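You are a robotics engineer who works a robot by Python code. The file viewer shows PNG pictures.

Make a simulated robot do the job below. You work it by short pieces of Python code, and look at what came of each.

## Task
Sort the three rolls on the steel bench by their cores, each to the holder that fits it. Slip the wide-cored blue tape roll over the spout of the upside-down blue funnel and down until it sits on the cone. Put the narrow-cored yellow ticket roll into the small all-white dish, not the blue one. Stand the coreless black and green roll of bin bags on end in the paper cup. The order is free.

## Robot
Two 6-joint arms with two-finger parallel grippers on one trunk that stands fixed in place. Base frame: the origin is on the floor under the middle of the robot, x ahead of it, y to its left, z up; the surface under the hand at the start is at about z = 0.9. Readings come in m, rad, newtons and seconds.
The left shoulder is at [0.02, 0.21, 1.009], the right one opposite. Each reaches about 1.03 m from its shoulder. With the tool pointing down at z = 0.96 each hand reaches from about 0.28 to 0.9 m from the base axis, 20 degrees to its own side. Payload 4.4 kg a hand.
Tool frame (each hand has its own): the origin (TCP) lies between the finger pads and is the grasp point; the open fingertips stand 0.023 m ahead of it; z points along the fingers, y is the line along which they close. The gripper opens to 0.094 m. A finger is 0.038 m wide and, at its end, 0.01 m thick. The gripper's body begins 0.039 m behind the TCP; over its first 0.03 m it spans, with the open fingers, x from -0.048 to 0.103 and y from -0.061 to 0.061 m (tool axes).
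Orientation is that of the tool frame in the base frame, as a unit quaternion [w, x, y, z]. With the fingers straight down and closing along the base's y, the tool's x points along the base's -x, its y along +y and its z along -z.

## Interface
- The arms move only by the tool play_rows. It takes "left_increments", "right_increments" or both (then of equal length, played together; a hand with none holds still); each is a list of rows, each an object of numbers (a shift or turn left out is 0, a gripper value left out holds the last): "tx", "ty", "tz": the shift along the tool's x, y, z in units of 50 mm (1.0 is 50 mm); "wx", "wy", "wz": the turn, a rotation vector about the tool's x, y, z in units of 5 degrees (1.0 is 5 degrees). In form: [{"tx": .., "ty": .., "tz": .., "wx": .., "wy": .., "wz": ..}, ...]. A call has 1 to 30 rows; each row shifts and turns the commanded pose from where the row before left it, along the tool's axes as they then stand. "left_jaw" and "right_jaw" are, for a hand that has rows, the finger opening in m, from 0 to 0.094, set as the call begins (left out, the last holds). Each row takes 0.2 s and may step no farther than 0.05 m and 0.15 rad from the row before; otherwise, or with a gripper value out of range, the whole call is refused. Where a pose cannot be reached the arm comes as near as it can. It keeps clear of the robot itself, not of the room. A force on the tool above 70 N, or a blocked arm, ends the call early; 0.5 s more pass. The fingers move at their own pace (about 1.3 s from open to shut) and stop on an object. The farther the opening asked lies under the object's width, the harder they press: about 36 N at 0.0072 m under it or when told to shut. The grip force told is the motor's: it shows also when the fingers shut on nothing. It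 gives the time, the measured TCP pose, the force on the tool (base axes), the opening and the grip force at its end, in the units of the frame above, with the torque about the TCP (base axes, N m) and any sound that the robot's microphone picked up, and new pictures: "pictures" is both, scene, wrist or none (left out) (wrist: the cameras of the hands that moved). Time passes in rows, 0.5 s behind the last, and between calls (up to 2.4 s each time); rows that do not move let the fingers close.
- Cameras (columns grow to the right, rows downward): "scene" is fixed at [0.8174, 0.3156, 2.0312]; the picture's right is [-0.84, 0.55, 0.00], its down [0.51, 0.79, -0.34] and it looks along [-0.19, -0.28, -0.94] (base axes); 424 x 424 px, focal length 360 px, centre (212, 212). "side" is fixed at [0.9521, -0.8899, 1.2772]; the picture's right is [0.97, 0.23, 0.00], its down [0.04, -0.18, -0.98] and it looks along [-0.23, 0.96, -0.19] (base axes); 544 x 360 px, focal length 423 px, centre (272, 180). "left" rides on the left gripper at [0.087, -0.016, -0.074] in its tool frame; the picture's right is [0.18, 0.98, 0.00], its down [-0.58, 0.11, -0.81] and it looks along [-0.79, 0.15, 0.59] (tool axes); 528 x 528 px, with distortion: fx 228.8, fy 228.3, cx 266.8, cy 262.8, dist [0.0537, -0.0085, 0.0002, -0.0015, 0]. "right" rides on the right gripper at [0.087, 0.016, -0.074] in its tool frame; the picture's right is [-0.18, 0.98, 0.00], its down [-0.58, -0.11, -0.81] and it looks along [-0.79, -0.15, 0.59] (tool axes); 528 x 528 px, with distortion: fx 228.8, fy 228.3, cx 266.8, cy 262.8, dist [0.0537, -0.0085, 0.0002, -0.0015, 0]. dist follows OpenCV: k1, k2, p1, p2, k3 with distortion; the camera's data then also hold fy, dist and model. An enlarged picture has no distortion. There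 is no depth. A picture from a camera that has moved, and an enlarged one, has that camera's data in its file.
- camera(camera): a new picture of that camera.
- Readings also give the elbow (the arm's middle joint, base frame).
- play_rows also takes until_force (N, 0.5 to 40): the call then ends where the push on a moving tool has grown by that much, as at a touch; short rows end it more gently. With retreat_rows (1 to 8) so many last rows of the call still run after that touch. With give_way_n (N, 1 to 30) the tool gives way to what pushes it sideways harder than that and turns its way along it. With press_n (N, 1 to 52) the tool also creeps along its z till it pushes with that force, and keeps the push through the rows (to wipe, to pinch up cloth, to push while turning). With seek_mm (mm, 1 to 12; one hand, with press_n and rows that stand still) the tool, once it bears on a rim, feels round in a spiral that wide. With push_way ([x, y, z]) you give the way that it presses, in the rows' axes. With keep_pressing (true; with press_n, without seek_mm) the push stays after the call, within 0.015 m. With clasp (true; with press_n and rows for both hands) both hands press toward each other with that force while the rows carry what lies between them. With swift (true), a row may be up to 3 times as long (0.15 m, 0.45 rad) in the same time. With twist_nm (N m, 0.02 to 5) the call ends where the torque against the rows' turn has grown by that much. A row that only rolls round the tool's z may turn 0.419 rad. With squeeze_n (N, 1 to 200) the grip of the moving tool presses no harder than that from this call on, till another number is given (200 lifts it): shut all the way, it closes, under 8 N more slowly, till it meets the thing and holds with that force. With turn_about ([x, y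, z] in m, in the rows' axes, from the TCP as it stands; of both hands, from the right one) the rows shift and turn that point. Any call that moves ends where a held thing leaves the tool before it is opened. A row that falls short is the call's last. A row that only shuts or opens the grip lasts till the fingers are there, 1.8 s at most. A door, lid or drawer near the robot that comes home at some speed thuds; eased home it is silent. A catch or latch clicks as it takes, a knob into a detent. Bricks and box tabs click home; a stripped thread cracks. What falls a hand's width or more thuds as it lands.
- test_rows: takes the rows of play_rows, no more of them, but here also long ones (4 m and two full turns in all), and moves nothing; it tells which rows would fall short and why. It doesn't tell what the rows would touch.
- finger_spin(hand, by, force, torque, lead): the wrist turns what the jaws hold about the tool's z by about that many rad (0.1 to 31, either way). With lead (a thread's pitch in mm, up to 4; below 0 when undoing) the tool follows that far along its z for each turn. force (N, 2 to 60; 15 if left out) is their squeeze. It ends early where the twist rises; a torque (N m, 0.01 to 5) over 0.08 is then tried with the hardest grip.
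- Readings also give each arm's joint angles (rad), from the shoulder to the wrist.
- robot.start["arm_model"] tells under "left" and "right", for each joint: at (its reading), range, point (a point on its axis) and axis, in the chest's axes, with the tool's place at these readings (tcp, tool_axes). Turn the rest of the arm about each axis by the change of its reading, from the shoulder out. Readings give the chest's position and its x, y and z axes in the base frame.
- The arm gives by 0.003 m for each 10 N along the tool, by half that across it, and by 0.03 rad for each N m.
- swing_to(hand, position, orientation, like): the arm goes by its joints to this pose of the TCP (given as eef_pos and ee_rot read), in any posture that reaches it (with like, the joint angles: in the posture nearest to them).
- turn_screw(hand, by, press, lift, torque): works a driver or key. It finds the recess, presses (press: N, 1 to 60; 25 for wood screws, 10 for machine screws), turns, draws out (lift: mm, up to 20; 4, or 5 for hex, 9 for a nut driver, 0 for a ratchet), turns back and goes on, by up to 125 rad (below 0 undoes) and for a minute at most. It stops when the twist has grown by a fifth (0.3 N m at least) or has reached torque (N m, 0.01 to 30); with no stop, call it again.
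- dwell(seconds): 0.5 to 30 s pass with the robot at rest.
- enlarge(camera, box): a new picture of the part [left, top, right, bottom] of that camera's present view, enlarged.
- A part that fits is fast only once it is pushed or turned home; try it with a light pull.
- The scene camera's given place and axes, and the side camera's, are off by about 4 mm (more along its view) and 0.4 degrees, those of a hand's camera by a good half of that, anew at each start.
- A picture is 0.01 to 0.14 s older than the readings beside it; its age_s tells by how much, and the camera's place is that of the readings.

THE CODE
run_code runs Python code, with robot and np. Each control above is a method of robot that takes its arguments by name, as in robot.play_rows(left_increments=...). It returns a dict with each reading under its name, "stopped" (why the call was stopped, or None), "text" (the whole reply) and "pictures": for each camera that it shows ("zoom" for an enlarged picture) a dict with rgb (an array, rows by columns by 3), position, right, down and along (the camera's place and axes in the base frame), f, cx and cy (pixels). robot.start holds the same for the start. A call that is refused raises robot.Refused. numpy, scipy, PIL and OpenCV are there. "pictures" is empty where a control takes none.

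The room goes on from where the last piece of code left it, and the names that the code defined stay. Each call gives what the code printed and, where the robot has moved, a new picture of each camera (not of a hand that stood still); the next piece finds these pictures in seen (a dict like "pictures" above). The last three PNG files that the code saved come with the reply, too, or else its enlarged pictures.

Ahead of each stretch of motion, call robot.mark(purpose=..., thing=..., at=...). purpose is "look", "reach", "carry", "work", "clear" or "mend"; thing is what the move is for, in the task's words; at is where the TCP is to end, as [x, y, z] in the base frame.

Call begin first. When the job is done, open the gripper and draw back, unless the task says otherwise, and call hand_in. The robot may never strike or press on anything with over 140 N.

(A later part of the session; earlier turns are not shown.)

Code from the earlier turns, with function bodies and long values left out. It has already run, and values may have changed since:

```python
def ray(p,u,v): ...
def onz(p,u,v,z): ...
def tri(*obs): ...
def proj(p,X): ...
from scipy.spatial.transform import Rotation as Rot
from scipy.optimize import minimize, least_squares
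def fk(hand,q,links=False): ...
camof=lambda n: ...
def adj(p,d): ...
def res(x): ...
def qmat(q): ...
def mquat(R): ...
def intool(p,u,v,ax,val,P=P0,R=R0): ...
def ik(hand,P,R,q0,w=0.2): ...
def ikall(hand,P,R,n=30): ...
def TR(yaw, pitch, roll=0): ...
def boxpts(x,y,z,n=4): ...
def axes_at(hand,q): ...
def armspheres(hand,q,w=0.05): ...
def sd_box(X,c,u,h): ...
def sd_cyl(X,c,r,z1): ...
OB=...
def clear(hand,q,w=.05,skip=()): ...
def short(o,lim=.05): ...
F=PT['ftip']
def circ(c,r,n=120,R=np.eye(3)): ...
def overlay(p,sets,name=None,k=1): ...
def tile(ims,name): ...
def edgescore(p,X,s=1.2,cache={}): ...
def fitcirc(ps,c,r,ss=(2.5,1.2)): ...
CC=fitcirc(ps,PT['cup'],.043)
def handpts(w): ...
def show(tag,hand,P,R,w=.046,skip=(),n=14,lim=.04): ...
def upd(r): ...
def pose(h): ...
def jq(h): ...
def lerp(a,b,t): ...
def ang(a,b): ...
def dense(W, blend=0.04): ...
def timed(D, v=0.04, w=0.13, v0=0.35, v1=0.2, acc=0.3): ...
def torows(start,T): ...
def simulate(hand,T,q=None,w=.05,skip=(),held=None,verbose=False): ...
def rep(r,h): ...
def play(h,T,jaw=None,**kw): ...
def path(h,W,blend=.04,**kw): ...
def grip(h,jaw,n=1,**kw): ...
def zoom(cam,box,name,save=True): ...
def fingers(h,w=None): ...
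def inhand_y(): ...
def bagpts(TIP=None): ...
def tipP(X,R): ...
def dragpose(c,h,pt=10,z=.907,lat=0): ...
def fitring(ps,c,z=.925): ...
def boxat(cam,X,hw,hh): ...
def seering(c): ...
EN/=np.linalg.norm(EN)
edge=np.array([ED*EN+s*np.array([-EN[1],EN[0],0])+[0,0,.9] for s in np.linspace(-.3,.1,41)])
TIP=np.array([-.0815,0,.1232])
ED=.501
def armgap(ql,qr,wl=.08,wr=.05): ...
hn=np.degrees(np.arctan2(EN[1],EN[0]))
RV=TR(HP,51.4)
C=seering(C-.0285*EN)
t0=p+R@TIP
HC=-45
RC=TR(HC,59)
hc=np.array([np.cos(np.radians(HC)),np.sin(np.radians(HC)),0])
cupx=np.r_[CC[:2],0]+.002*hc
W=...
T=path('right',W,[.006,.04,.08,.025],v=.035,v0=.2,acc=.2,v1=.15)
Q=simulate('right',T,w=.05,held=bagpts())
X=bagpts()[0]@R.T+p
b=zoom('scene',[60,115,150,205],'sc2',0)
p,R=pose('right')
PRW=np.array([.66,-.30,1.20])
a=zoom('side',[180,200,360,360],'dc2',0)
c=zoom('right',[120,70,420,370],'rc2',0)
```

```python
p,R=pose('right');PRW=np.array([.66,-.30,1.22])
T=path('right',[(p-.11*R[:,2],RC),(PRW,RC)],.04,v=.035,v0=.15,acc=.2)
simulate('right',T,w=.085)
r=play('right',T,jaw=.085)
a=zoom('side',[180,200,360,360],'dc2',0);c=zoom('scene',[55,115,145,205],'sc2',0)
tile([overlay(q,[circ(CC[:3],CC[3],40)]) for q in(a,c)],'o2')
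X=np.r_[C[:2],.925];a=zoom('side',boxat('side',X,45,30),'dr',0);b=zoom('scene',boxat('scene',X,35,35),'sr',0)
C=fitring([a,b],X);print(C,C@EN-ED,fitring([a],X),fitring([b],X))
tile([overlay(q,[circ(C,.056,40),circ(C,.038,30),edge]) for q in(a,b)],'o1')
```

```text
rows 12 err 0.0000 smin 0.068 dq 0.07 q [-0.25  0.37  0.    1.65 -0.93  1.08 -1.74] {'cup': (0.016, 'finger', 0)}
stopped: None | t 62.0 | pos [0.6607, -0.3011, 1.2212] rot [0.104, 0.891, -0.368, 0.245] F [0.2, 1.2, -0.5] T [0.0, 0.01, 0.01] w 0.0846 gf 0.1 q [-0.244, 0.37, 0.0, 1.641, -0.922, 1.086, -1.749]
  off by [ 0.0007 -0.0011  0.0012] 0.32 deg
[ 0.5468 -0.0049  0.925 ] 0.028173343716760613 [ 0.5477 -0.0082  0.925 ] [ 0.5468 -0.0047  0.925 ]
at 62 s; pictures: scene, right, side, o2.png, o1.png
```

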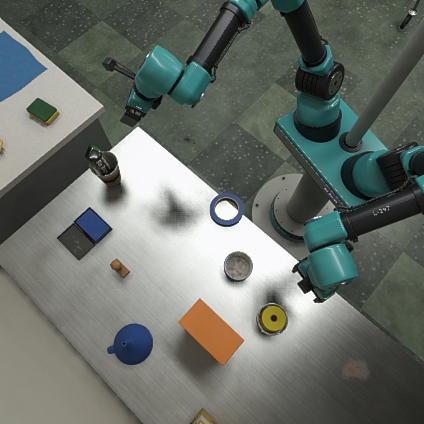

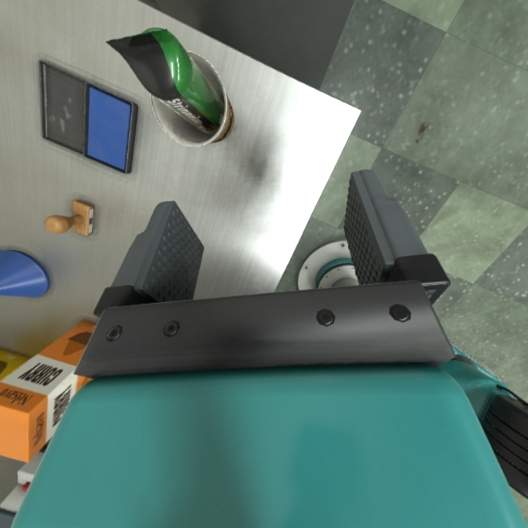

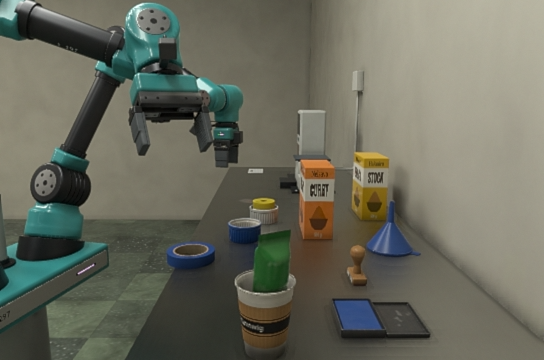

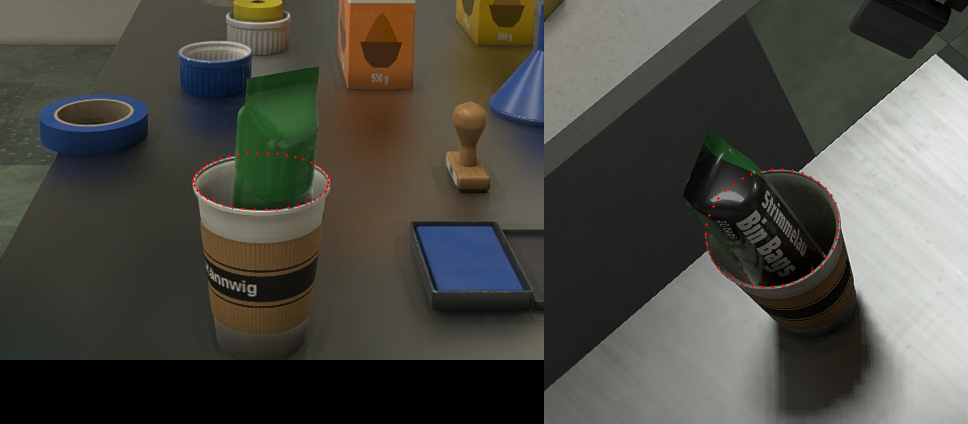

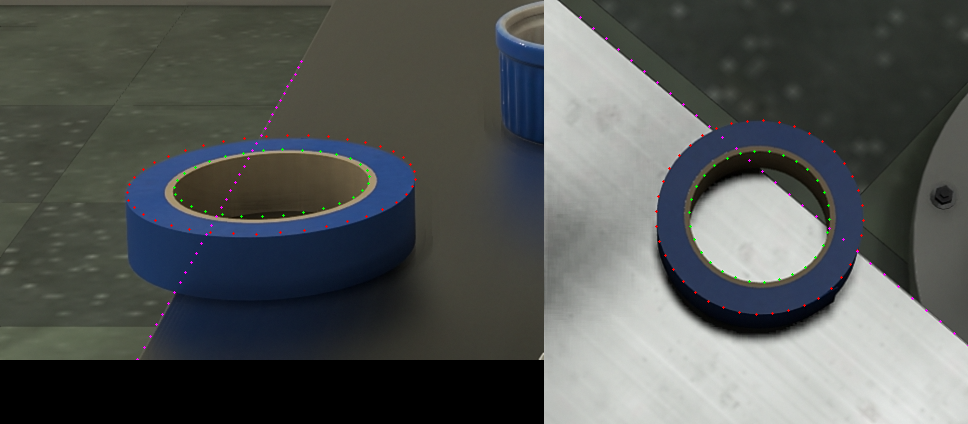

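```python
OB['table']=lambda X:sd_box(X,EN*(ED+.32)+np.array([-EN[1],EN[0],0])*.9+[0,0,.45],EN[:2],np.array([.32,1.2,.45]))
OB['bag']=lambda X:sd_cyl(X,CC[:3]+.018*hc,.035,1.1)
OB['tape']=lambda X:sd_cyl(X,C,.056,.925)+np.where(X[:,2]<.9,.9-X[:,2],0)
RE=TR(hn,0,90);PE=np.r_[C[:2],.9125]-.0565*EN
qe=ik('left',PE,RE,[-.73,1.08,0,2.24,.99,-1.76,1.38]);print(PE,qe)
q0=jq('left')
for Pm,Rm in [(PE-.04*EN+[0,.0,.0],RE),(PE-.035*EN+[0,.03,.10],TR(hn-4,8,90)),(PE-.02*EN+[0,.08,.16],TR(hn-8,15,80)),(PE+[-.01,.14,.17],TR(0,25,60))]:
    qm,e,s=ik('left',Pm,Rm,qe[0]);print(Pm,qm.round(2),round(e,4),round(s,3))
    w={};Ps=[]
    for t in np.linspace(0,1,21):
        q=q0+(qm-q0)*t;Ps.append(fk('left',q)[0])
        for k,v in clear('left',q,.08).items():
            if k not in w or v[0]<w[k][0]: w[k]=v+(round(t,2),)
    print('  ',short(w,.08),np.array(Ps)[::4].round(3).tolist(),armgap(qm,jq('right')))
```

```text
[ 0.492  -0.0187  0.9125] (array([-0.7422,  1.0839,  0.    ,  2.1754,  0.9854, -1.7201,  1.3289]), 8.257000356269795e-11, 0.12935302587960265)
[ 0.4532 -0.0284  0.9125] [-0.82  1.1   0.    2.22  1.07 -1.74  1.39] 0.0 0.129
   {'table': (-0.042, 'finger', np.float64(0.7)), 'bluedish': (0.012, 'finger', np.float64(0.3)), 'tape': (-0.025, 'finger', np.float64(0.5))} [[0.52, 0.331, 1.1], [0.58, 0.161, 1.028], [0.6, 0.033, 0.977], [0.586, -0.032, 0.932], [0.536, -0.042, 0.903], [0.453, -0.028, 0.912]] (0.156, 'upper', 'fore')
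[0.4581 0.0028 1.0125] [-0.82  0.74  0.    2.33  1.04 -1.47  1.17] 0.0 0.109
   {'table': (0.047, 'finger', np.float64(0.8)), 'bluedish': (0.05, 'finger', np.float64(0.35)), 'tape': (0.022, 'finger', np.float64(0.8))} [[0.52, 0.331, 1.1], [0.562, 0.177, 1.054], [0.574, 0.06, 1.031], [0.562, -0.004, 1.014], [0.524, -0.016, 1.003], [0.458, 0.003, 1.012]] (0.156, 'wrist', 'upper')
[0.4726 0.0565 1.0725] [-0.72  0.46  0.    2.36  1.   -1.17  1.11] 0.0 0.091
   {'bluedish': (0.079, 'finger', np.float64(0.4))} [[0.52, 0.331, 1.1], [0.549, 0.201, 1.073], [0.558, 0.102, 1.069], [0.551, 0.047, 1.07], [0.524, 0.035, 1.069], [0.473, 0.056, 1.072]] (0.199, 'wrist', 'upper')
[0.482  0.1213 1.0825] [-0.54  0.26  0.    2.37  0.96 -0.81  1.26] 0.0 0.066
   {} [[0.52, 0.331, 1.1], [0.535, 0.229, 1.081], [0.541, 0.152, 1.081], [0.537, 0.11, 1.085], [0.519, 0.101, 1.086], [0.482, 0.121, 1.082]] (0.222, 'cam', 'wrist')
at 62 s; pictures: none, as the robot has not moved
```

```python
Pm=PE-.032*EN+[0,.05,.13];Rm=TR(hn-6,11,86)
qm,e,s=ik('left',Pm,Rm,qe[0]);print(Pm,qm.round(2))
w={}
for t in np.linspace(0,1,21):
    for k,v in clear('left',q0+(qm-q0)*t,.08).items():
        if k not in w or v[0]<w[k][0]: w[k]=v+(round(t,2),)
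print(short(w,.08))
robot.mark(purpose='reach',thing='blue tape roll',at=PE.tolist())
r=upd(robot.swing_to(hand='left',position=Pm.tolist(),orientation=mquat(Rm),like=qm.tolist()));rep(r,'left')
assert np.abs(jq('left')-qm).max()<.15
T=path('left',[(PE-.052*EN+[0,.005,.035],RE),(PE-.05*EN,RE),(PE-.028*EN,RE)],[.04,.015],v=.03,v1=.2)
simulate('left',T,w=.06)
r=play('left',T,jaw=.06)
a=zoom('side',[120,215,240,295],'de',0);c=zoom('left',[110,40,430,360],'le',0)
tile([overlay(q,[circ(C,.056,40),circ(np.r_[C[:2],.9],.056,40),fingers('left'),edge]) for q in(a,c)],'o1')
```

```text
[0.461  0.0235 1.0425] [-0.8   0.61  0.    2.36  1.02 -1.35  1.14]
{'table': (0.078, 'finger', np.float64(0.8)), 'bluedish': (0.063, 'finger', np.float64(0.35)), 'tape': (0.053, 'finger', np.float64(0.8))}
stopped: None | t 66.5 | pos [0.4607, 0.023, 1.0418] rot [-0.464, 0.602, -0.485, 0.432] F [0.7, -0.4, -0.7] T [-0.03, 0.06, -0.01] w 0.0803 gf 0.1 q [-0.794, 0.609, 0.0, 2.358, 1.023, -1.342, 1.141]
rows 9 err 0.0000 smin 0.103 dq 0.10 q [-0.8   1.1   0.    2.21  1.05 -1.74  1.37] {'table': (0.033, 'finger', 8), 'tape': (0.018, 'finger', 8)}
stopped: None | t 68.5 | pos [0.4653, -0.0246, 0.9121] rot [-0.557, 0.558, -0.434, 0.435] F [-0.4, -0.1, -0.8] T [-0.01, 0.0, -0.03] w 0.0607 gf 0.0 q [-0.792, 1.098, 0.0, 2.208, 1.042, -1.74, 1.374]
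  off by [ 0.0004  0.0009 -0.0004] 0.12 deg
at 69 s; pictures: scene, left, side, o1.png
```

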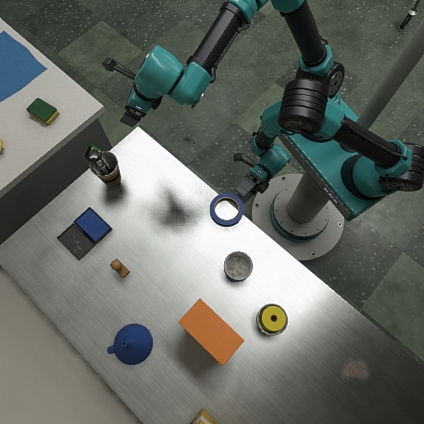

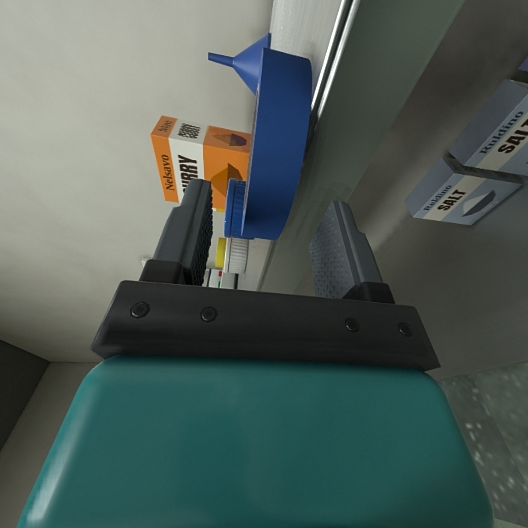

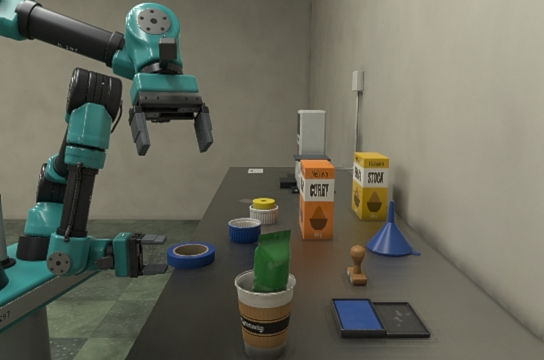

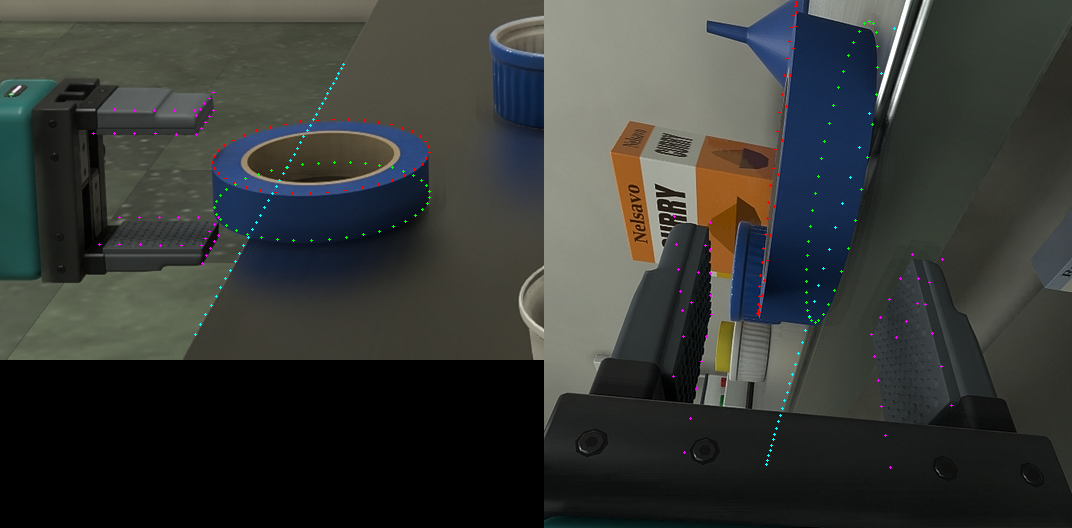

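```python
T=path('left',[(PE-.0005*EN+[0,0,.0005],RE)],v=.005,v0=1,v1=.6)
r=play('left',T,until_force=3)
if not r['stopped']: r=grip('left',0.0)
a=zoom('side',[130,220,235,290],'de',0);c=zoom('left',[130,60,410,340],'le0',0);b=zoom('scene',[197,170,267,240],'se2',0)
tile([overlay(q,[circ(C,.056,40),fingers('left')]) for q in(a,b,c)],'o1')
```

```text
stopped: None | t 70.1 | pos [0.4925, -0.0184, 0.9155] rot [-0.557, 0.558, -0.435, 0.435] F [0.3, -0.5, 0.0] T [-0.02, 0.02, 0.01] w 0.0607 gf 0.0 q [-0.742, 1.08, 0.0, 2.175, 0.983, -1.719, 1.325]
  off by [0.001  0.0004 0.0025] 0.08 deg
stopped: None | t 71.1 | pos [0.4925, -0.0184, 0.9153] rot [0.56, -0.555, 0.435, -0.435] F [0.2, -0.4, -0.3] T [-0.02, 0.07, 0.03] w 0.0246 gf 35.8 q [-0.74, 1.082, 0.0, 2.175, 0.983, -1.724, 1.321]
at 71 s; pictures: scene, left, side, o1.png
```

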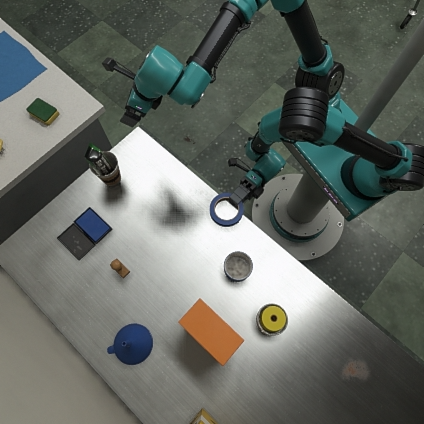

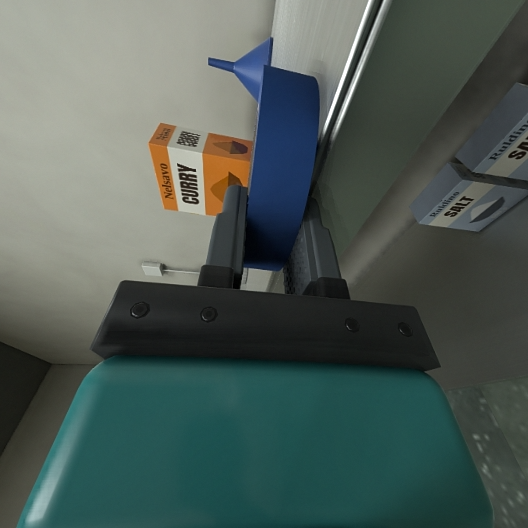

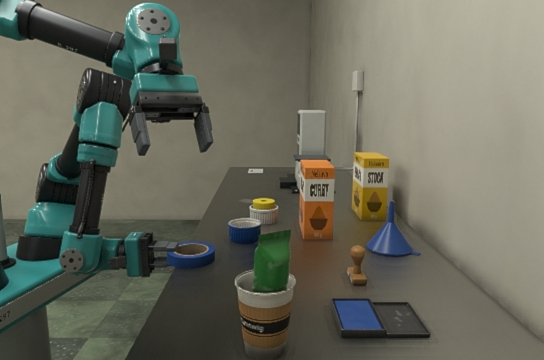

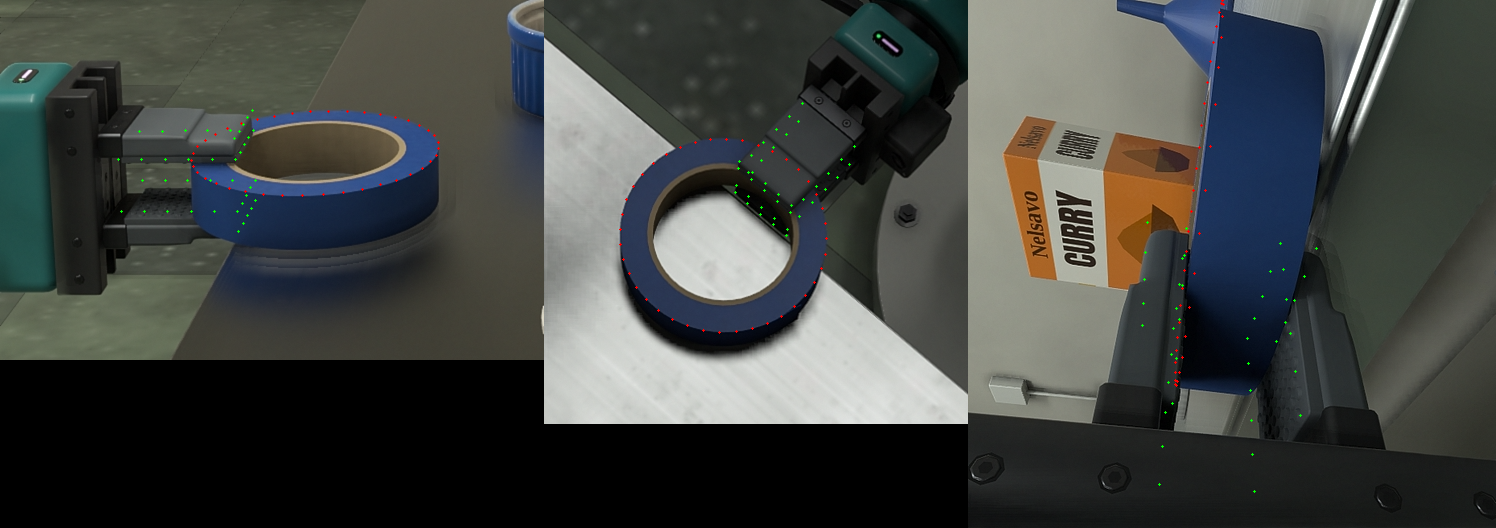

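```python
p,R=pose('left')
C1=fitring([a,b],C,z=p[2]+.0125);RCEN=R.T@(C1-[0,0,.0125]-p);print(C1,RCEN, 'tool y',R[:,1])
Rring=np.array([[1,0,0],[0,0,1.],[0,-1,0]])
def ringpts(): return np.concatenate([circ(RCEN+[0,dy,0],r,24,Rring) for dy in(-.0125,.0125) for r in(.038,.056)]),0.
def seatpose(h,pt,dz=0):
    # far inner bottom edge at its seat on the cone
    R=TR(h,pt,90);y=np.radians(h);hv=np.array([np.cos(y),np.sin(y),0]);dn=1 if R[2,1]<0 else -1
    far=RCEN+[0,dn*.0125,.038]
    return (np.r_[F[:2],.932+dz]+.038*hv-R@far,R)
del OB['tape']
for h in(20,24,28):
  for pt in(12,16):
    P,R=seatpose(h,pt);q,e,s=ik('left',P,R,[-.18,1.23,0,.8,.95,-.8,.45]);P2,R2=seatpose(h,pt,.11);q2,e2,s2=ik('left',P2,R2,q)
    print(h,pt,P,q.round(2),round(e,4),round(s,3),short(clear('left',q,.025),.06),'| up',q2.round(2),round(e2,4),round(s2,3),short(clear('left',q2,.025),.05))
```

```text
[ 0.5474 -0.0044  0.9278] [-0.0002  0.0003  0.0567] tool y [ 0.0043  0.0056 -1.    ]
20 12 [0.9595 0.1735 0.9642] [-0.15  1.2   0.    0.79  1.09 -0.63  0.29] 0.0 0.051 {'curry': (0.036, 'body'), 'table': (0.013, 'body'), 'stamp': (0.038, 'cam'), 'funnel': (-0.001, 'finger')} | up [-0.18  1.09  0.    0.72  1.35 -0.59 -0.01] 0.0 0.047 {'curry': (0.036, 'body'), 'funnel': (0.033, 'finger')}
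20 16 [0.9618 0.1743 0.9704] [-0.14  1.19  0.    0.74  1.28 -0.58  0.11] 0.0 0.047 {'curry': (0.036, 'body'), 'table': (0.023, 'body'), 'stamp': (0.044, 'cam'), 'funnel': (0.001, 'finger')} | up [-0.17  1.09  0.    0.67  1.55 -0.58 -0.21] 0.0 0.046 {'curry': (0.036, 'body'), 'funnel': (0.036, 'finger')}
24 12 [0.9609 0.1701 0.9642] [-0.16  1.23  0.    0.73  1.16 -0.69  0.23] 0.0 0.054 {'curry': (0.045, 'body'), 'table': (0.013, 'body'), 'stamp': (0.033, 'cam'), 'funnel': (-0.001, 'finger')} | up [-0.19  1.12  0.    0.67  1.39 -0.67 -0.04] 0.0 0.051 {'curry': (0.045, 'body'), 'funnel': (0.033, 'finger')}
24 16 [0.9631 0.1711 0.9704] [-0.15  1.22  0.    0.68  1.33 -0.65  0.07] 0.0 0.051 {'curry': (0.045, 'body'), 'table': (0.023, 'body'), 'stamp': (0.036, 'cam'), 'funnel': (0.001, 'finger')} | up [-0.18  1.12  0.    0.61  1.57 -0.66 -0.22] 0.0 0.05 {'curry': (0.045, 'body'), 'funnel': (0.036, 'finger')}
28 12 [0.9625 0.1669 0.9642] [-0.17  1.26  0.    0.66  1.23 -0.75  0.18] 0.0 0.056 {'curry': (0.053, 'body'), 'table': (0.013, 'body'), 'stamp': (0.029, 'cam'), 'funnel': (-0.001, 'finger')} | up [-0.2   1.16  0.    0.6   1.42 -0.74 -0.07] 0.0 0.053 {'funnel': (0.033, 'finger')}
28 16 [0.9647 0.168  0.9704] [-0.16  1.26  0.    0.62  1.38 -0.72  0.03] 0.0 0.053 {'curry': (0.053, 'body'), 'table': (0.023, 'body'), 'stamp': (0.032, 'cam'), 'funnel': (0.001, 'finger')} | up [-0.19  1.16  0.    0.54  1.59 -0.74 -0.24] 0.0 0.051 {'funnel': (0.036, 'finger')}
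at 71 s; pictures: none, as the robot has not moved
```

```python
p,R=pose('left');HF,PF=24,14
Pup,Rup=seatpose(HF,PF,.113)
W=[(p+.002*EN+[0,0,.05],RE),(np.array([.56,-.005,1.015]),TR(hn,3,90)),(np.array([.74,.04,1.065]),TR(17,8,90)),(Pup-.09*np.array([np.cos(.55),np.sin(.55),0])+[0,0,.002],TR(23,13,90)),(Pup,Rup)]
T=path('left',W,[.02,.06,.08,.05],v=.03,v0=.2,acc=.15,v1=.15)
Q=simulate('left',T,w=.025,held=ringpts());print(min(armgap(q,jq('right'),.025,.085) for q in Q))
tt=robot.test_rows(left_increments=torows(pose('left'),T));print(tt['text'])
if len(T)<=30 and 'every row' in tt['text']:
    robot.mark(purpose='carry',thing='blue tape roll',at=seatpose(HF,PF)[0].tolist())
    r=play('left',T)
    p,R=pose('left');X=ringpts()[0]@R.T+p
    a=zoom('side',[310,145,460,265],'dt',0);b=zoom('scene',[85,295,185,395],'st',0);c=zoom('left',[130,0,450,320],'lt',0)
    tile([overlay(q,[X,np.array([[*F[:2],z] for z in np.linspace(.9,1.08,10)])]) for q in(a,b,c)],'o1')
```

```text
rows 26 err 0.0000 smin 0.050 dq 0.11 q [-0.19  1.12  0.    0.64  1.48 -0.66 -0.14] {'table': (0.004, 'finger', 0), 'funnel': (0.037, 'finger', 25), 'held-table': (0.008, '', 0), 'held-funnel': (0.017, '', 20)}
(0.112, 'wrist', 'wrist')
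every row is in reach
stopped: None | t 76.8 | pos [0.9616, 0.1688, 1.0796] rot [-0.518, 0.658, -0.431, 0.337] F [-0.3, 0.0, -0.7] T [-0.02, 0.08, -0.01] w 0.0246 gf 36.3 q [-0.187, 1.121, 0.0, 0.641, 1.47, -0.653, -0.126]
  off by [-0.0004 -0.0018 -0.0007] 0.47 deg
at 77 s; pictures: scene, left, side, o1.png
```

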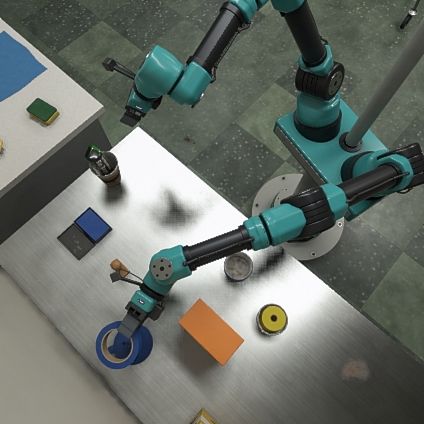

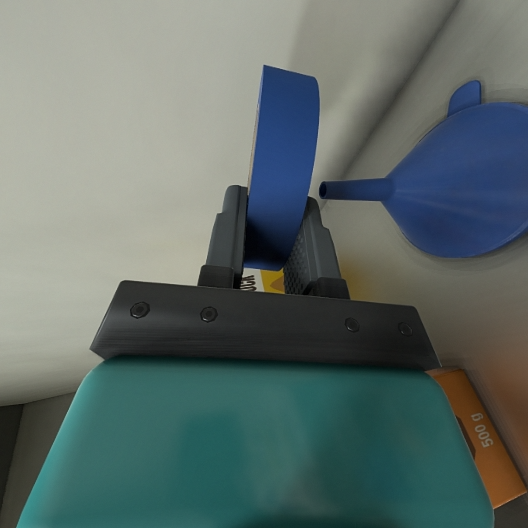

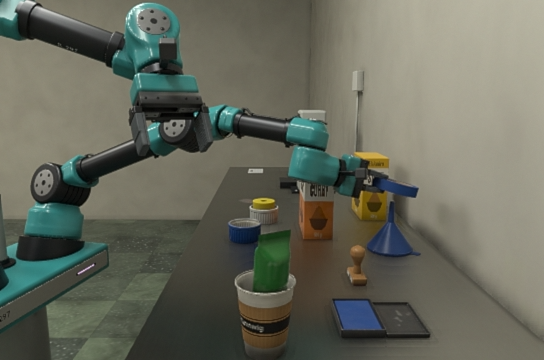

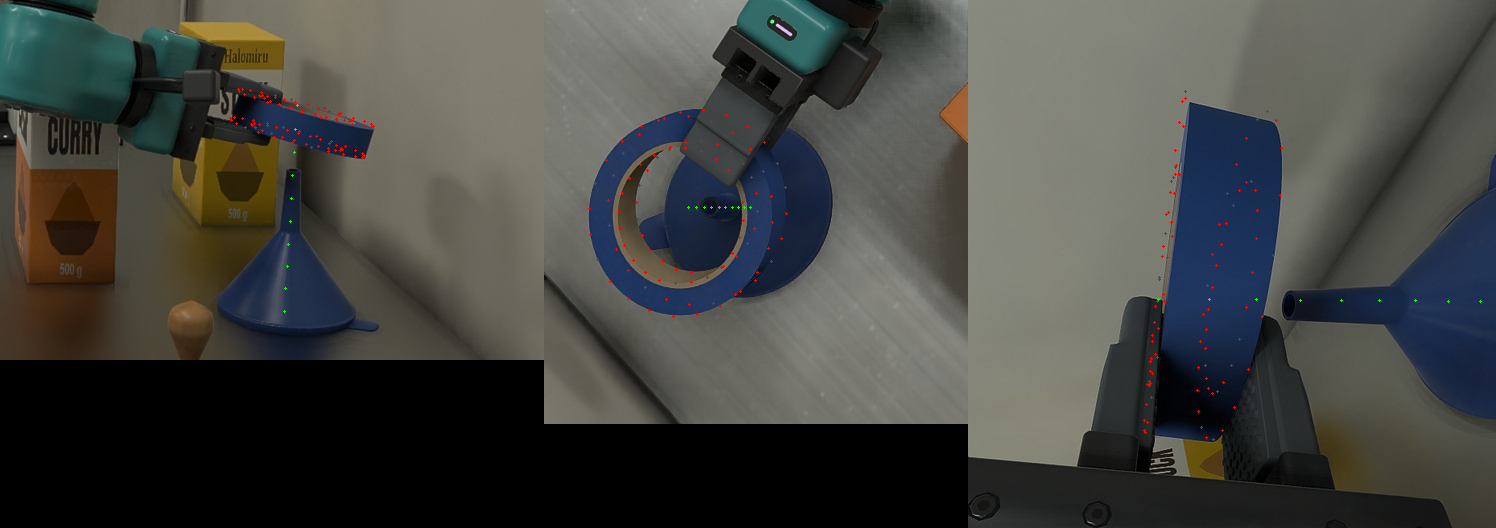

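```python
T=path('left',[seatpose(HF,PF,.005)],v=.018,v0=.4,v1=.2)
simulate('left',T,w=.025,held=ringpts())
r=play('left',T)
def lookf():
    p,R=pose('left');X=ringpts()[0]@R.T+p
    a=zoom('side',[335,195,440,265],'dt',0);b=zoom('scene',[92,304,172,384],'st',0);c=zoom('left',[130,30,450,350],'lt',0)
    tile([overlay(q,[np.r_[circ([*F[:2],.906],.058,30),circ(F,.006,6)]]) for q in(a,b,c)],'o1');return a,b,c
a,b,c=lookf()
p,R=pose('left');print('ring centre',p+R@RCEN,'far edge',p+R@(RCEN+[0,.0125,.038]))
```

```text
rows 9 err 0.0000 smin 0.051 dq 0.05 q [-0.16  1.22  0.    0.71  1.25 -0.67  0.14] {'table': (0.023, 'body', 8), 'stamp': (0.036, 'cam', 5), 'funnel': (0.003, 'finger', 8), 'held-table': (0.033, '', 8), 'held-funnel': (0.002, '', 8)}
stopped: None | t 79.1 | pos [0.9608, 0.1701, 0.9703] rot [-0.516, 0.661, -0.43, 0.335] F [0.7, 0.8, -1.4] T [-0.04, 0.06, 0.02] w 0.0246 gf 35.6 q [-0.159, 1.222, 0.0, 0.705, 1.257, -0.667, 0.143]
  off by [-0.0012 -0.0005 -0.002 ] 0.11 deg
ring centre [1.0109 0.1926 0.9562] far edge [1.0418 0.2063 0.9348]
at 79 s; pictures: scene, left, side, o1.png
```

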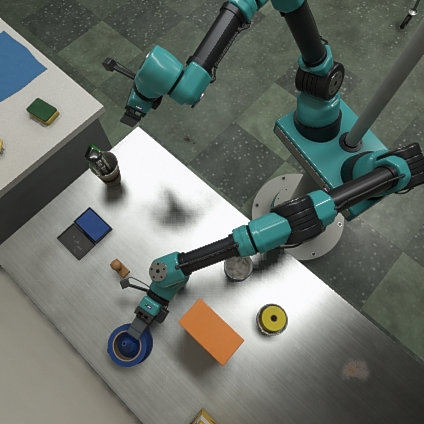

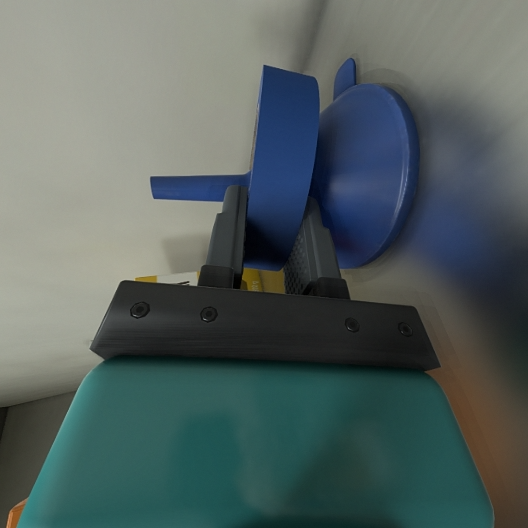

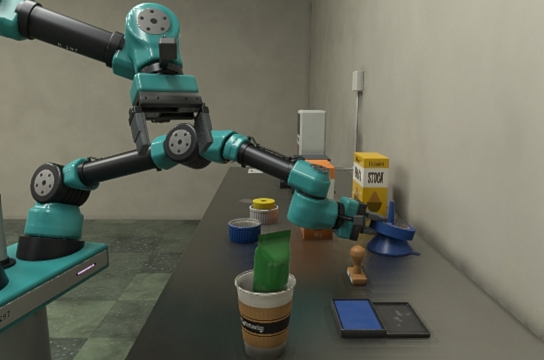

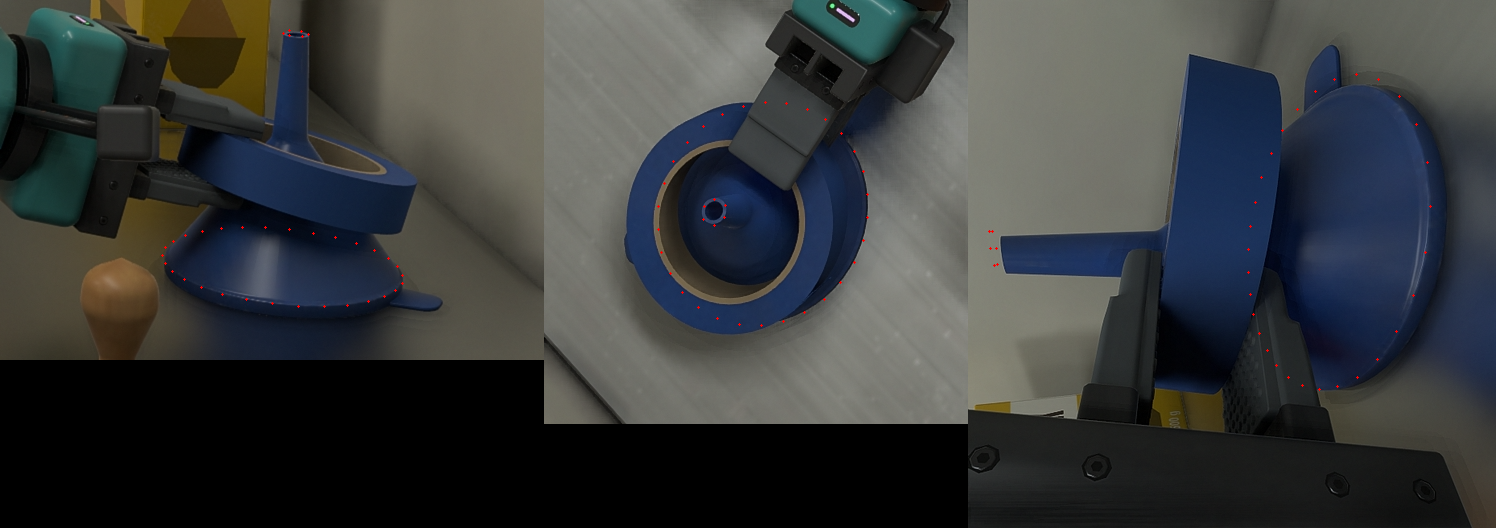

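```python
hv=np.array([np.cos(np.radians(HF)),np.sin(np.radians(HF)),0])
PLW=np.array([.72,.04,1.13])
robot.mark(purpose='clear',thing='blue tape roll',at=PLW.tolist())
p,R=pose('left')
r=play('left',[(p-.001*hv,R)],jaw=.031)
a,b,c=lookf()
```

```text
stopped: None | t 79.8 | pos [0.9612, 0.1699, 0.9726] rot [-0.513, 0.665, -0.428, 0.334] F [0.0, 0.0, 0.1] T [0.03, 0.01, -0.01] w 0.0307 gf 0.0 q [-0.161, 1.22, 0.0, 0.702, 1.274, -0.67, 0.131]
  off by [0.0013 0.0002 0.0023] 0.63 deg
at 80 s; pictures: scene, left, side, o1.png
```

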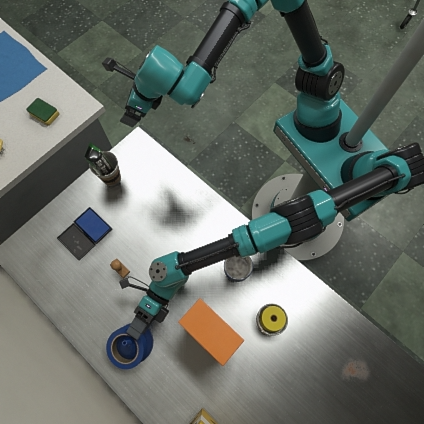

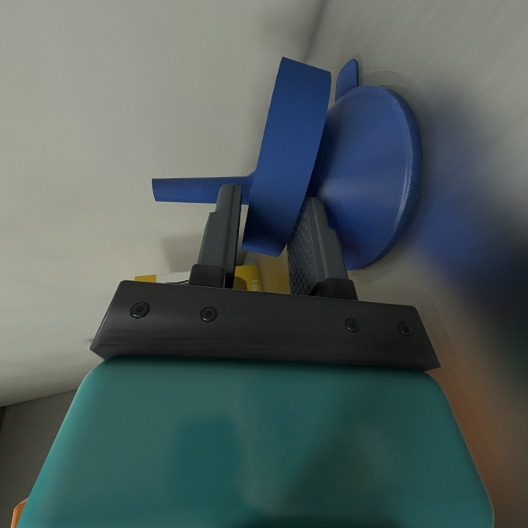

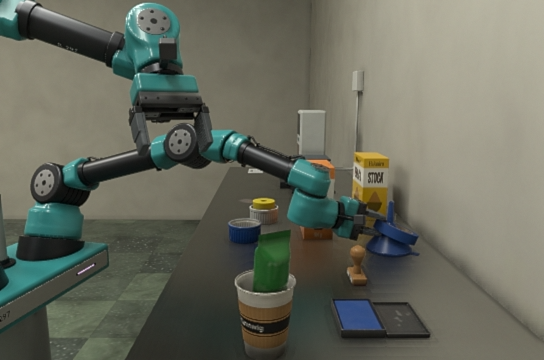

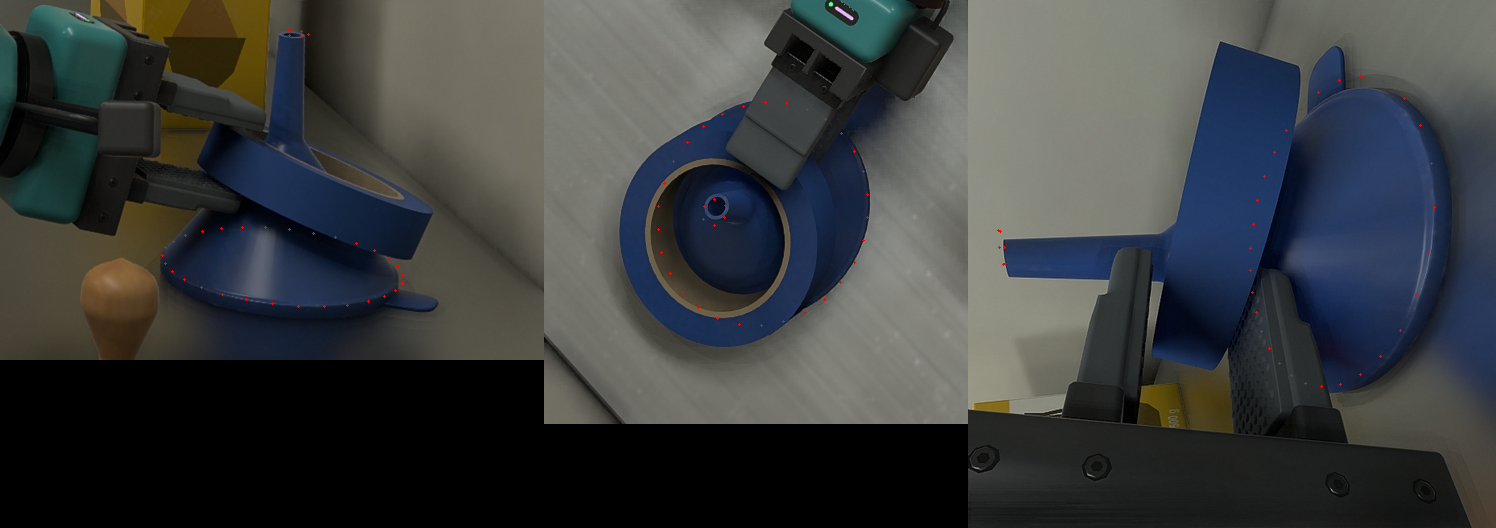

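```python
p,R=pose('left')
T=[(p-d*hv,R) for d in(.008,.016,.023,.028)]
simulate('left',T,w=.066)
r=play('left',T,jaw=.066)
a,b,c=lookf()
```

```text
rows 4 err 0.0000 smin 0.055 dq 0.05 q [-0.19  1.16  0.    0.86  1.18 -0.73  0.27] {'table': (0.023, 'body', 0), 'stamp': (0.033, 'cam', 0), 'funnel': (0.003, 'finger', 0)}
stopped: None | t 81.1 | pos [0.9362, 0.1591, 0.9729] rot [-0.513, 0.665, -0.428, 0.334] F [-0.3, -0.5, 0.4] T [0.0, 0.04, -0.01] w 0.0658 gf 0.1 q [-0.187, 1.162, 0.0, 0.859, 1.182, -0.726, 0.264]
  off by [0.0006 0.0006 0.0003] 0.0 deg
at 81 s; pictures: scene, left, side, o1.png
```

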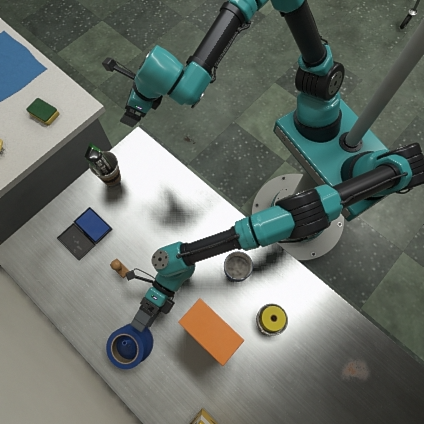

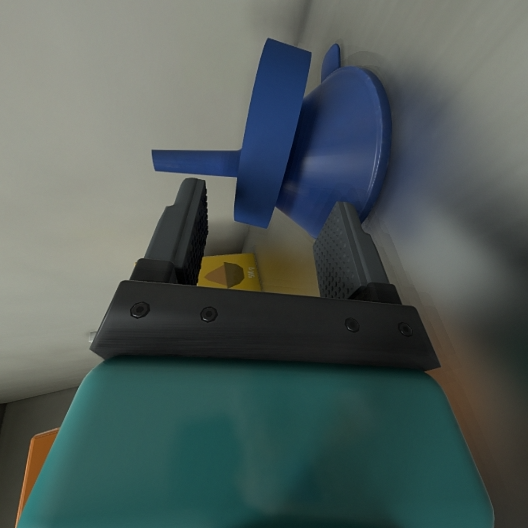

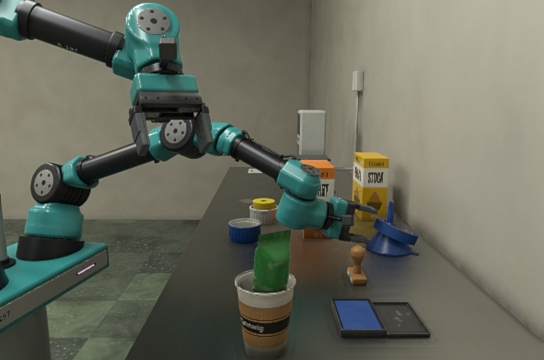

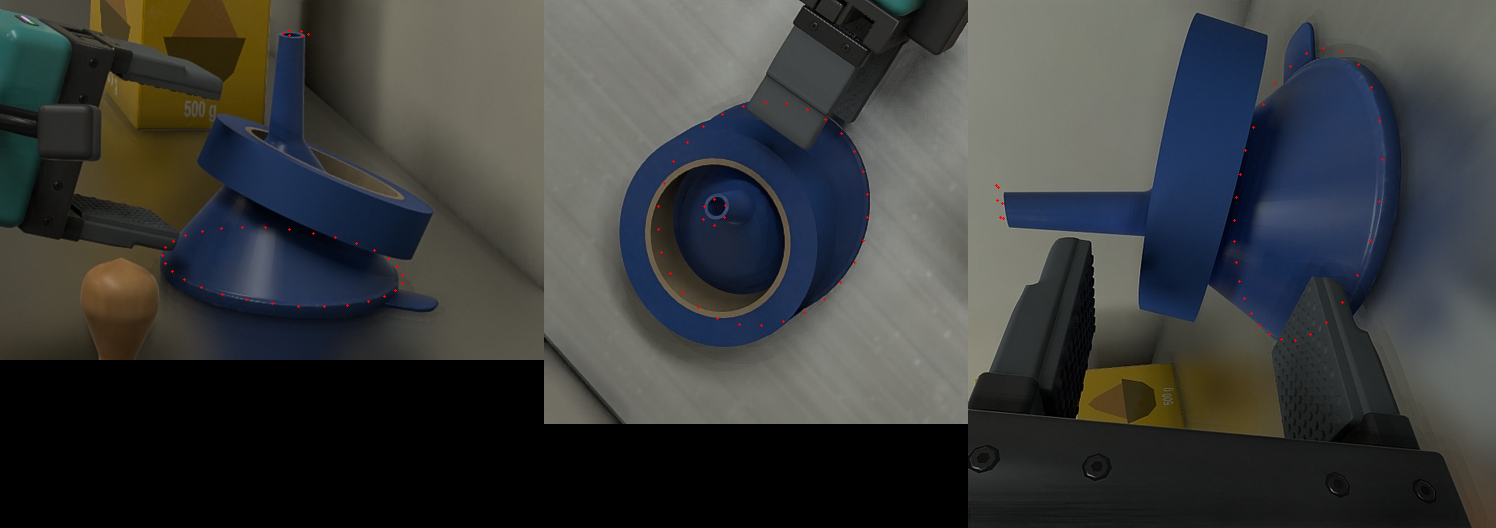

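```python
def ringmodel(x,n=90):
    Rr=Rot.from_rotvec([x[3],x[4],0]).as_matrix()
    return Rr,[circ(x[:3]+Rr[:,2]*dz,r,n,Rr) for dz,r in((.0125,.056),(.0125,.038),(.0125,.041),(-.0125,.056))]
def fitring3(ps,x0):
    best=None
    for k in range(8):
        x=np.array(x0)+np.random.randn(5)*[.002,.002,.002,.04,.04]*(k>0)
        for s in(3,1.3):
            o=minimize(lambda x:-sum(edgescore(p,np.concatenate(ringmodel(x)[1]),s) for p in ps),x,method='Nelder-Mead',options=dict(initial_simplex=np.r_[[x],x+np.diag([.002,.002,.002,.03,.03])],xatol=1e-5,fatol=1e-4,maxiter=600));x=o.x
        if best is None or o.fun<best.fun: best=o
    Rr=ringmodel(best.x)[0];n=Rr[:,2];print('centre',best.x[:3],'tilt %.1f toward heading %.0f'%(np.degrees(np.arccos(n[2])),np.degrees(np.arctan2(n[1],n[0]))));return best.x
F2=tri((a,292,35),(b,172.5,207))[0];print('spout',F2,F)
x0=np.r_[F2[:2]+.016*hv[:2],.948,np.radians(23)*np.array([-hv[1],hv[0]])]
XR=fitring3([a,b],x0)
tile([overlay(q,ringmodel(XR,40)[1]) for q in(a,b,c)],'o1')
```

```text
spout [1.0064 0.1898 1.0247] [1.0082 0.1914 1.0251]
centre [1.0213 0.1937 0.9481] tilt 21.7 toward heading 21
at 81 s; pictures: o1.png
```

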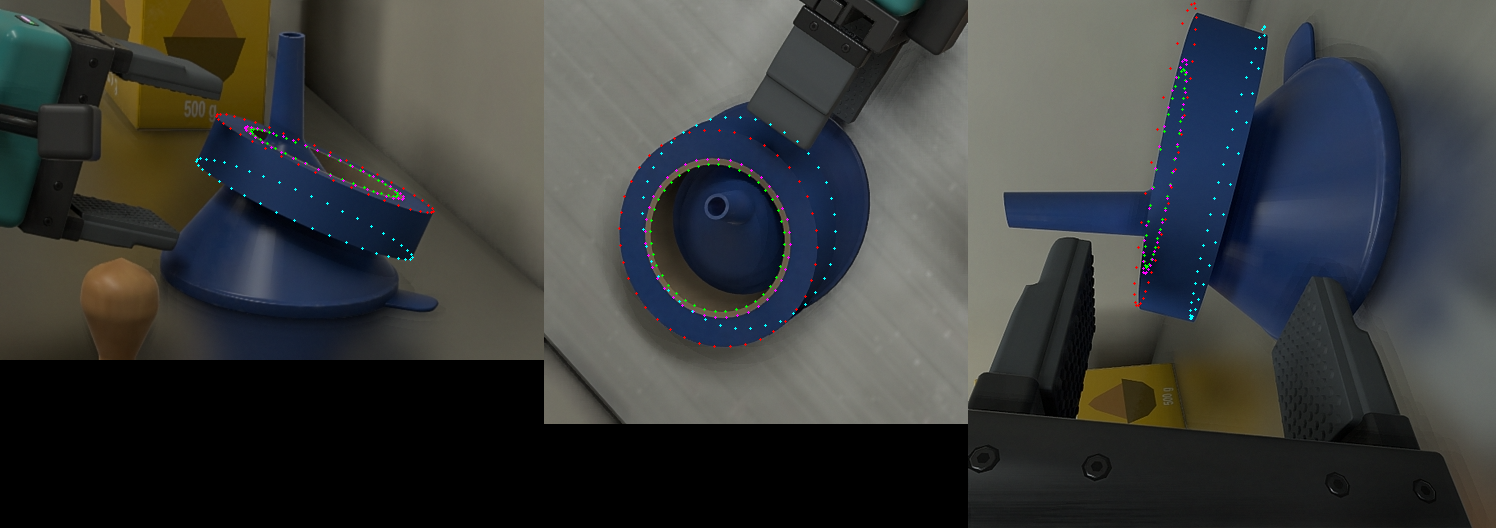

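```python
p,R=pose('left');EDGE=np.array([0,.0122,.0225])
def presspose(x,z): return (np.r_[F2[:2],z]+x*hv-R@EDGE,R)
def onring(th,rho=.046):
    th=np.radians(th);xm=.038*np.sin(th)/1.313;zm=.9829-1.313*.038*np.cos(th)
    return presspose(xm-rho*np.cos(th)+.025*np.sin(th),zm+rho*np.sin(th)+.025*np.cos(th))
T=path('left',[presspose(-.056,.992),presspose(-.024,.992),presspose(-.023,.984)],[.012,.006],v=.011,v0=.6,v1=.5)
T2=timed(dense([T[-1],onring(21.7),onring(14),onring(7),onring(0)],.004),v=.004,v0=1,v1=.6)
print(len(T),[ (t[0]+R@EDGE).round(3).tolist() for t in T])
simulate('left',T+T2,w=.002)
robot.mark(purpose='work',thing='blue tape roll, pressed level on the cone',at=T2[-1][0].tolist())
r=play('left',T,jaw=.002)
a,b,c=lookf()
```

```text
8 [[0.954, 0.167, 0.962], [0.954, 0.167, 0.971], [0.955, 0.167, 0.982], [0.96, 0.169, 0.991], [0.97, 0.173, 0.992], [0.979, 0.177, 0.992], [0.985, 0.18, 0.989], [0.985, 0.18, 0.984]]
rows 18 err 0.0000 smin 0.050 dq 0.06 q [-0.18  1.18  0.    0.8   1.22 -0.7   0.2 ] {'table': (0.026, 'body', 17), 'stamp': (0.032, 'cam', 17), 'funnel': (0.011, 'finger', 7)}
stopped: None | t 83.1 | pos [0.9679, 0.1712, 1.0001] rot [-0.515, 0.665, -0.427, 0.333] F [-0.7, 0.3, 0.0] T [-0.01, 0.0, 0.0] w 0.0022 gf 0.1 q [-0.162, 1.208, 0.0, 0.648, 1.354, -0.654, 0.026]
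  off by [-0.0004 -0.0016 -0.0014] 0.28 deg
at 83 s; pictures: scene, left, side, o1.png
```

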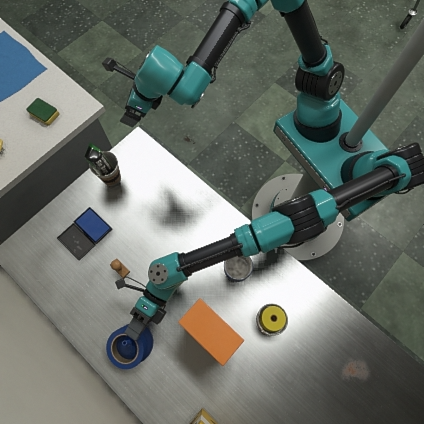

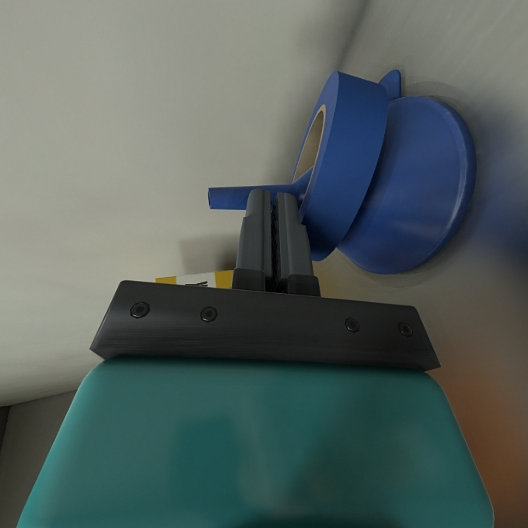

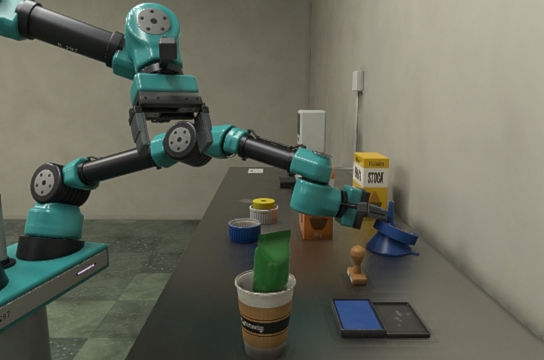

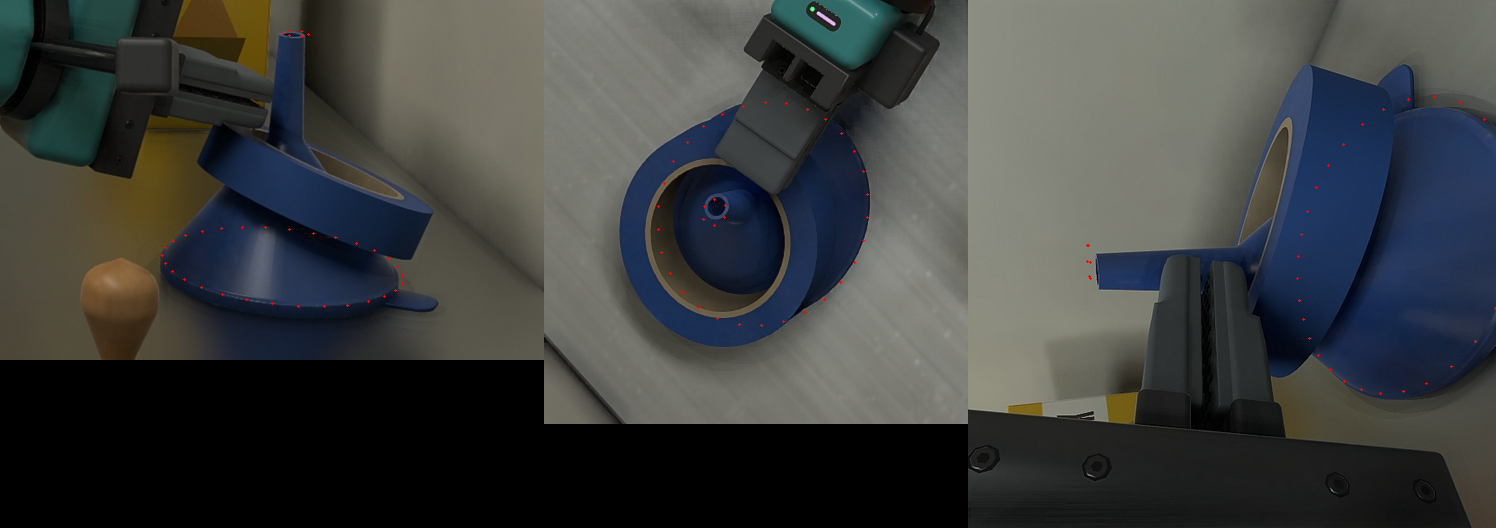

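```python
T2=path('left',[onring(21.7),onring(14),onring(7),onring(0)],.004,v=.004,v0=1,v1=.6)
r=play('left',T2,until_force=7)
a,b,c=lookf()
F3=tri((a,292,35),(b,172.5,207))[0]
XR=fitring3([a,b],np.r_[F2[:2],.9455,0,0])
tile([overlay(q,ringmodel(XR,30)[1][:2]+[circ(F2,.006,6)]) for q in(a,b,c)],'o1')
```

```text
stopped: None | t 85.4 | pos [0.9468, 0.1627, 0.9766] rot [-0.515, 0.665, -0.427, 0.333] F [0.0, -0.8, 0.0] T [-0.02, -0.04, 0.02] w 0.002 gf 0.1 q [-0.176, 1.182, 0.0, 0.794, 1.22, -0.702, 0.204]
  off by [-0.0005 -0.0008  0.0011] 0.28 deg
centre [1.008  0.1883 0.9448] tilt 2.2 toward heading -53
at 85 s; pictures: scene, left, side, o1.png
```

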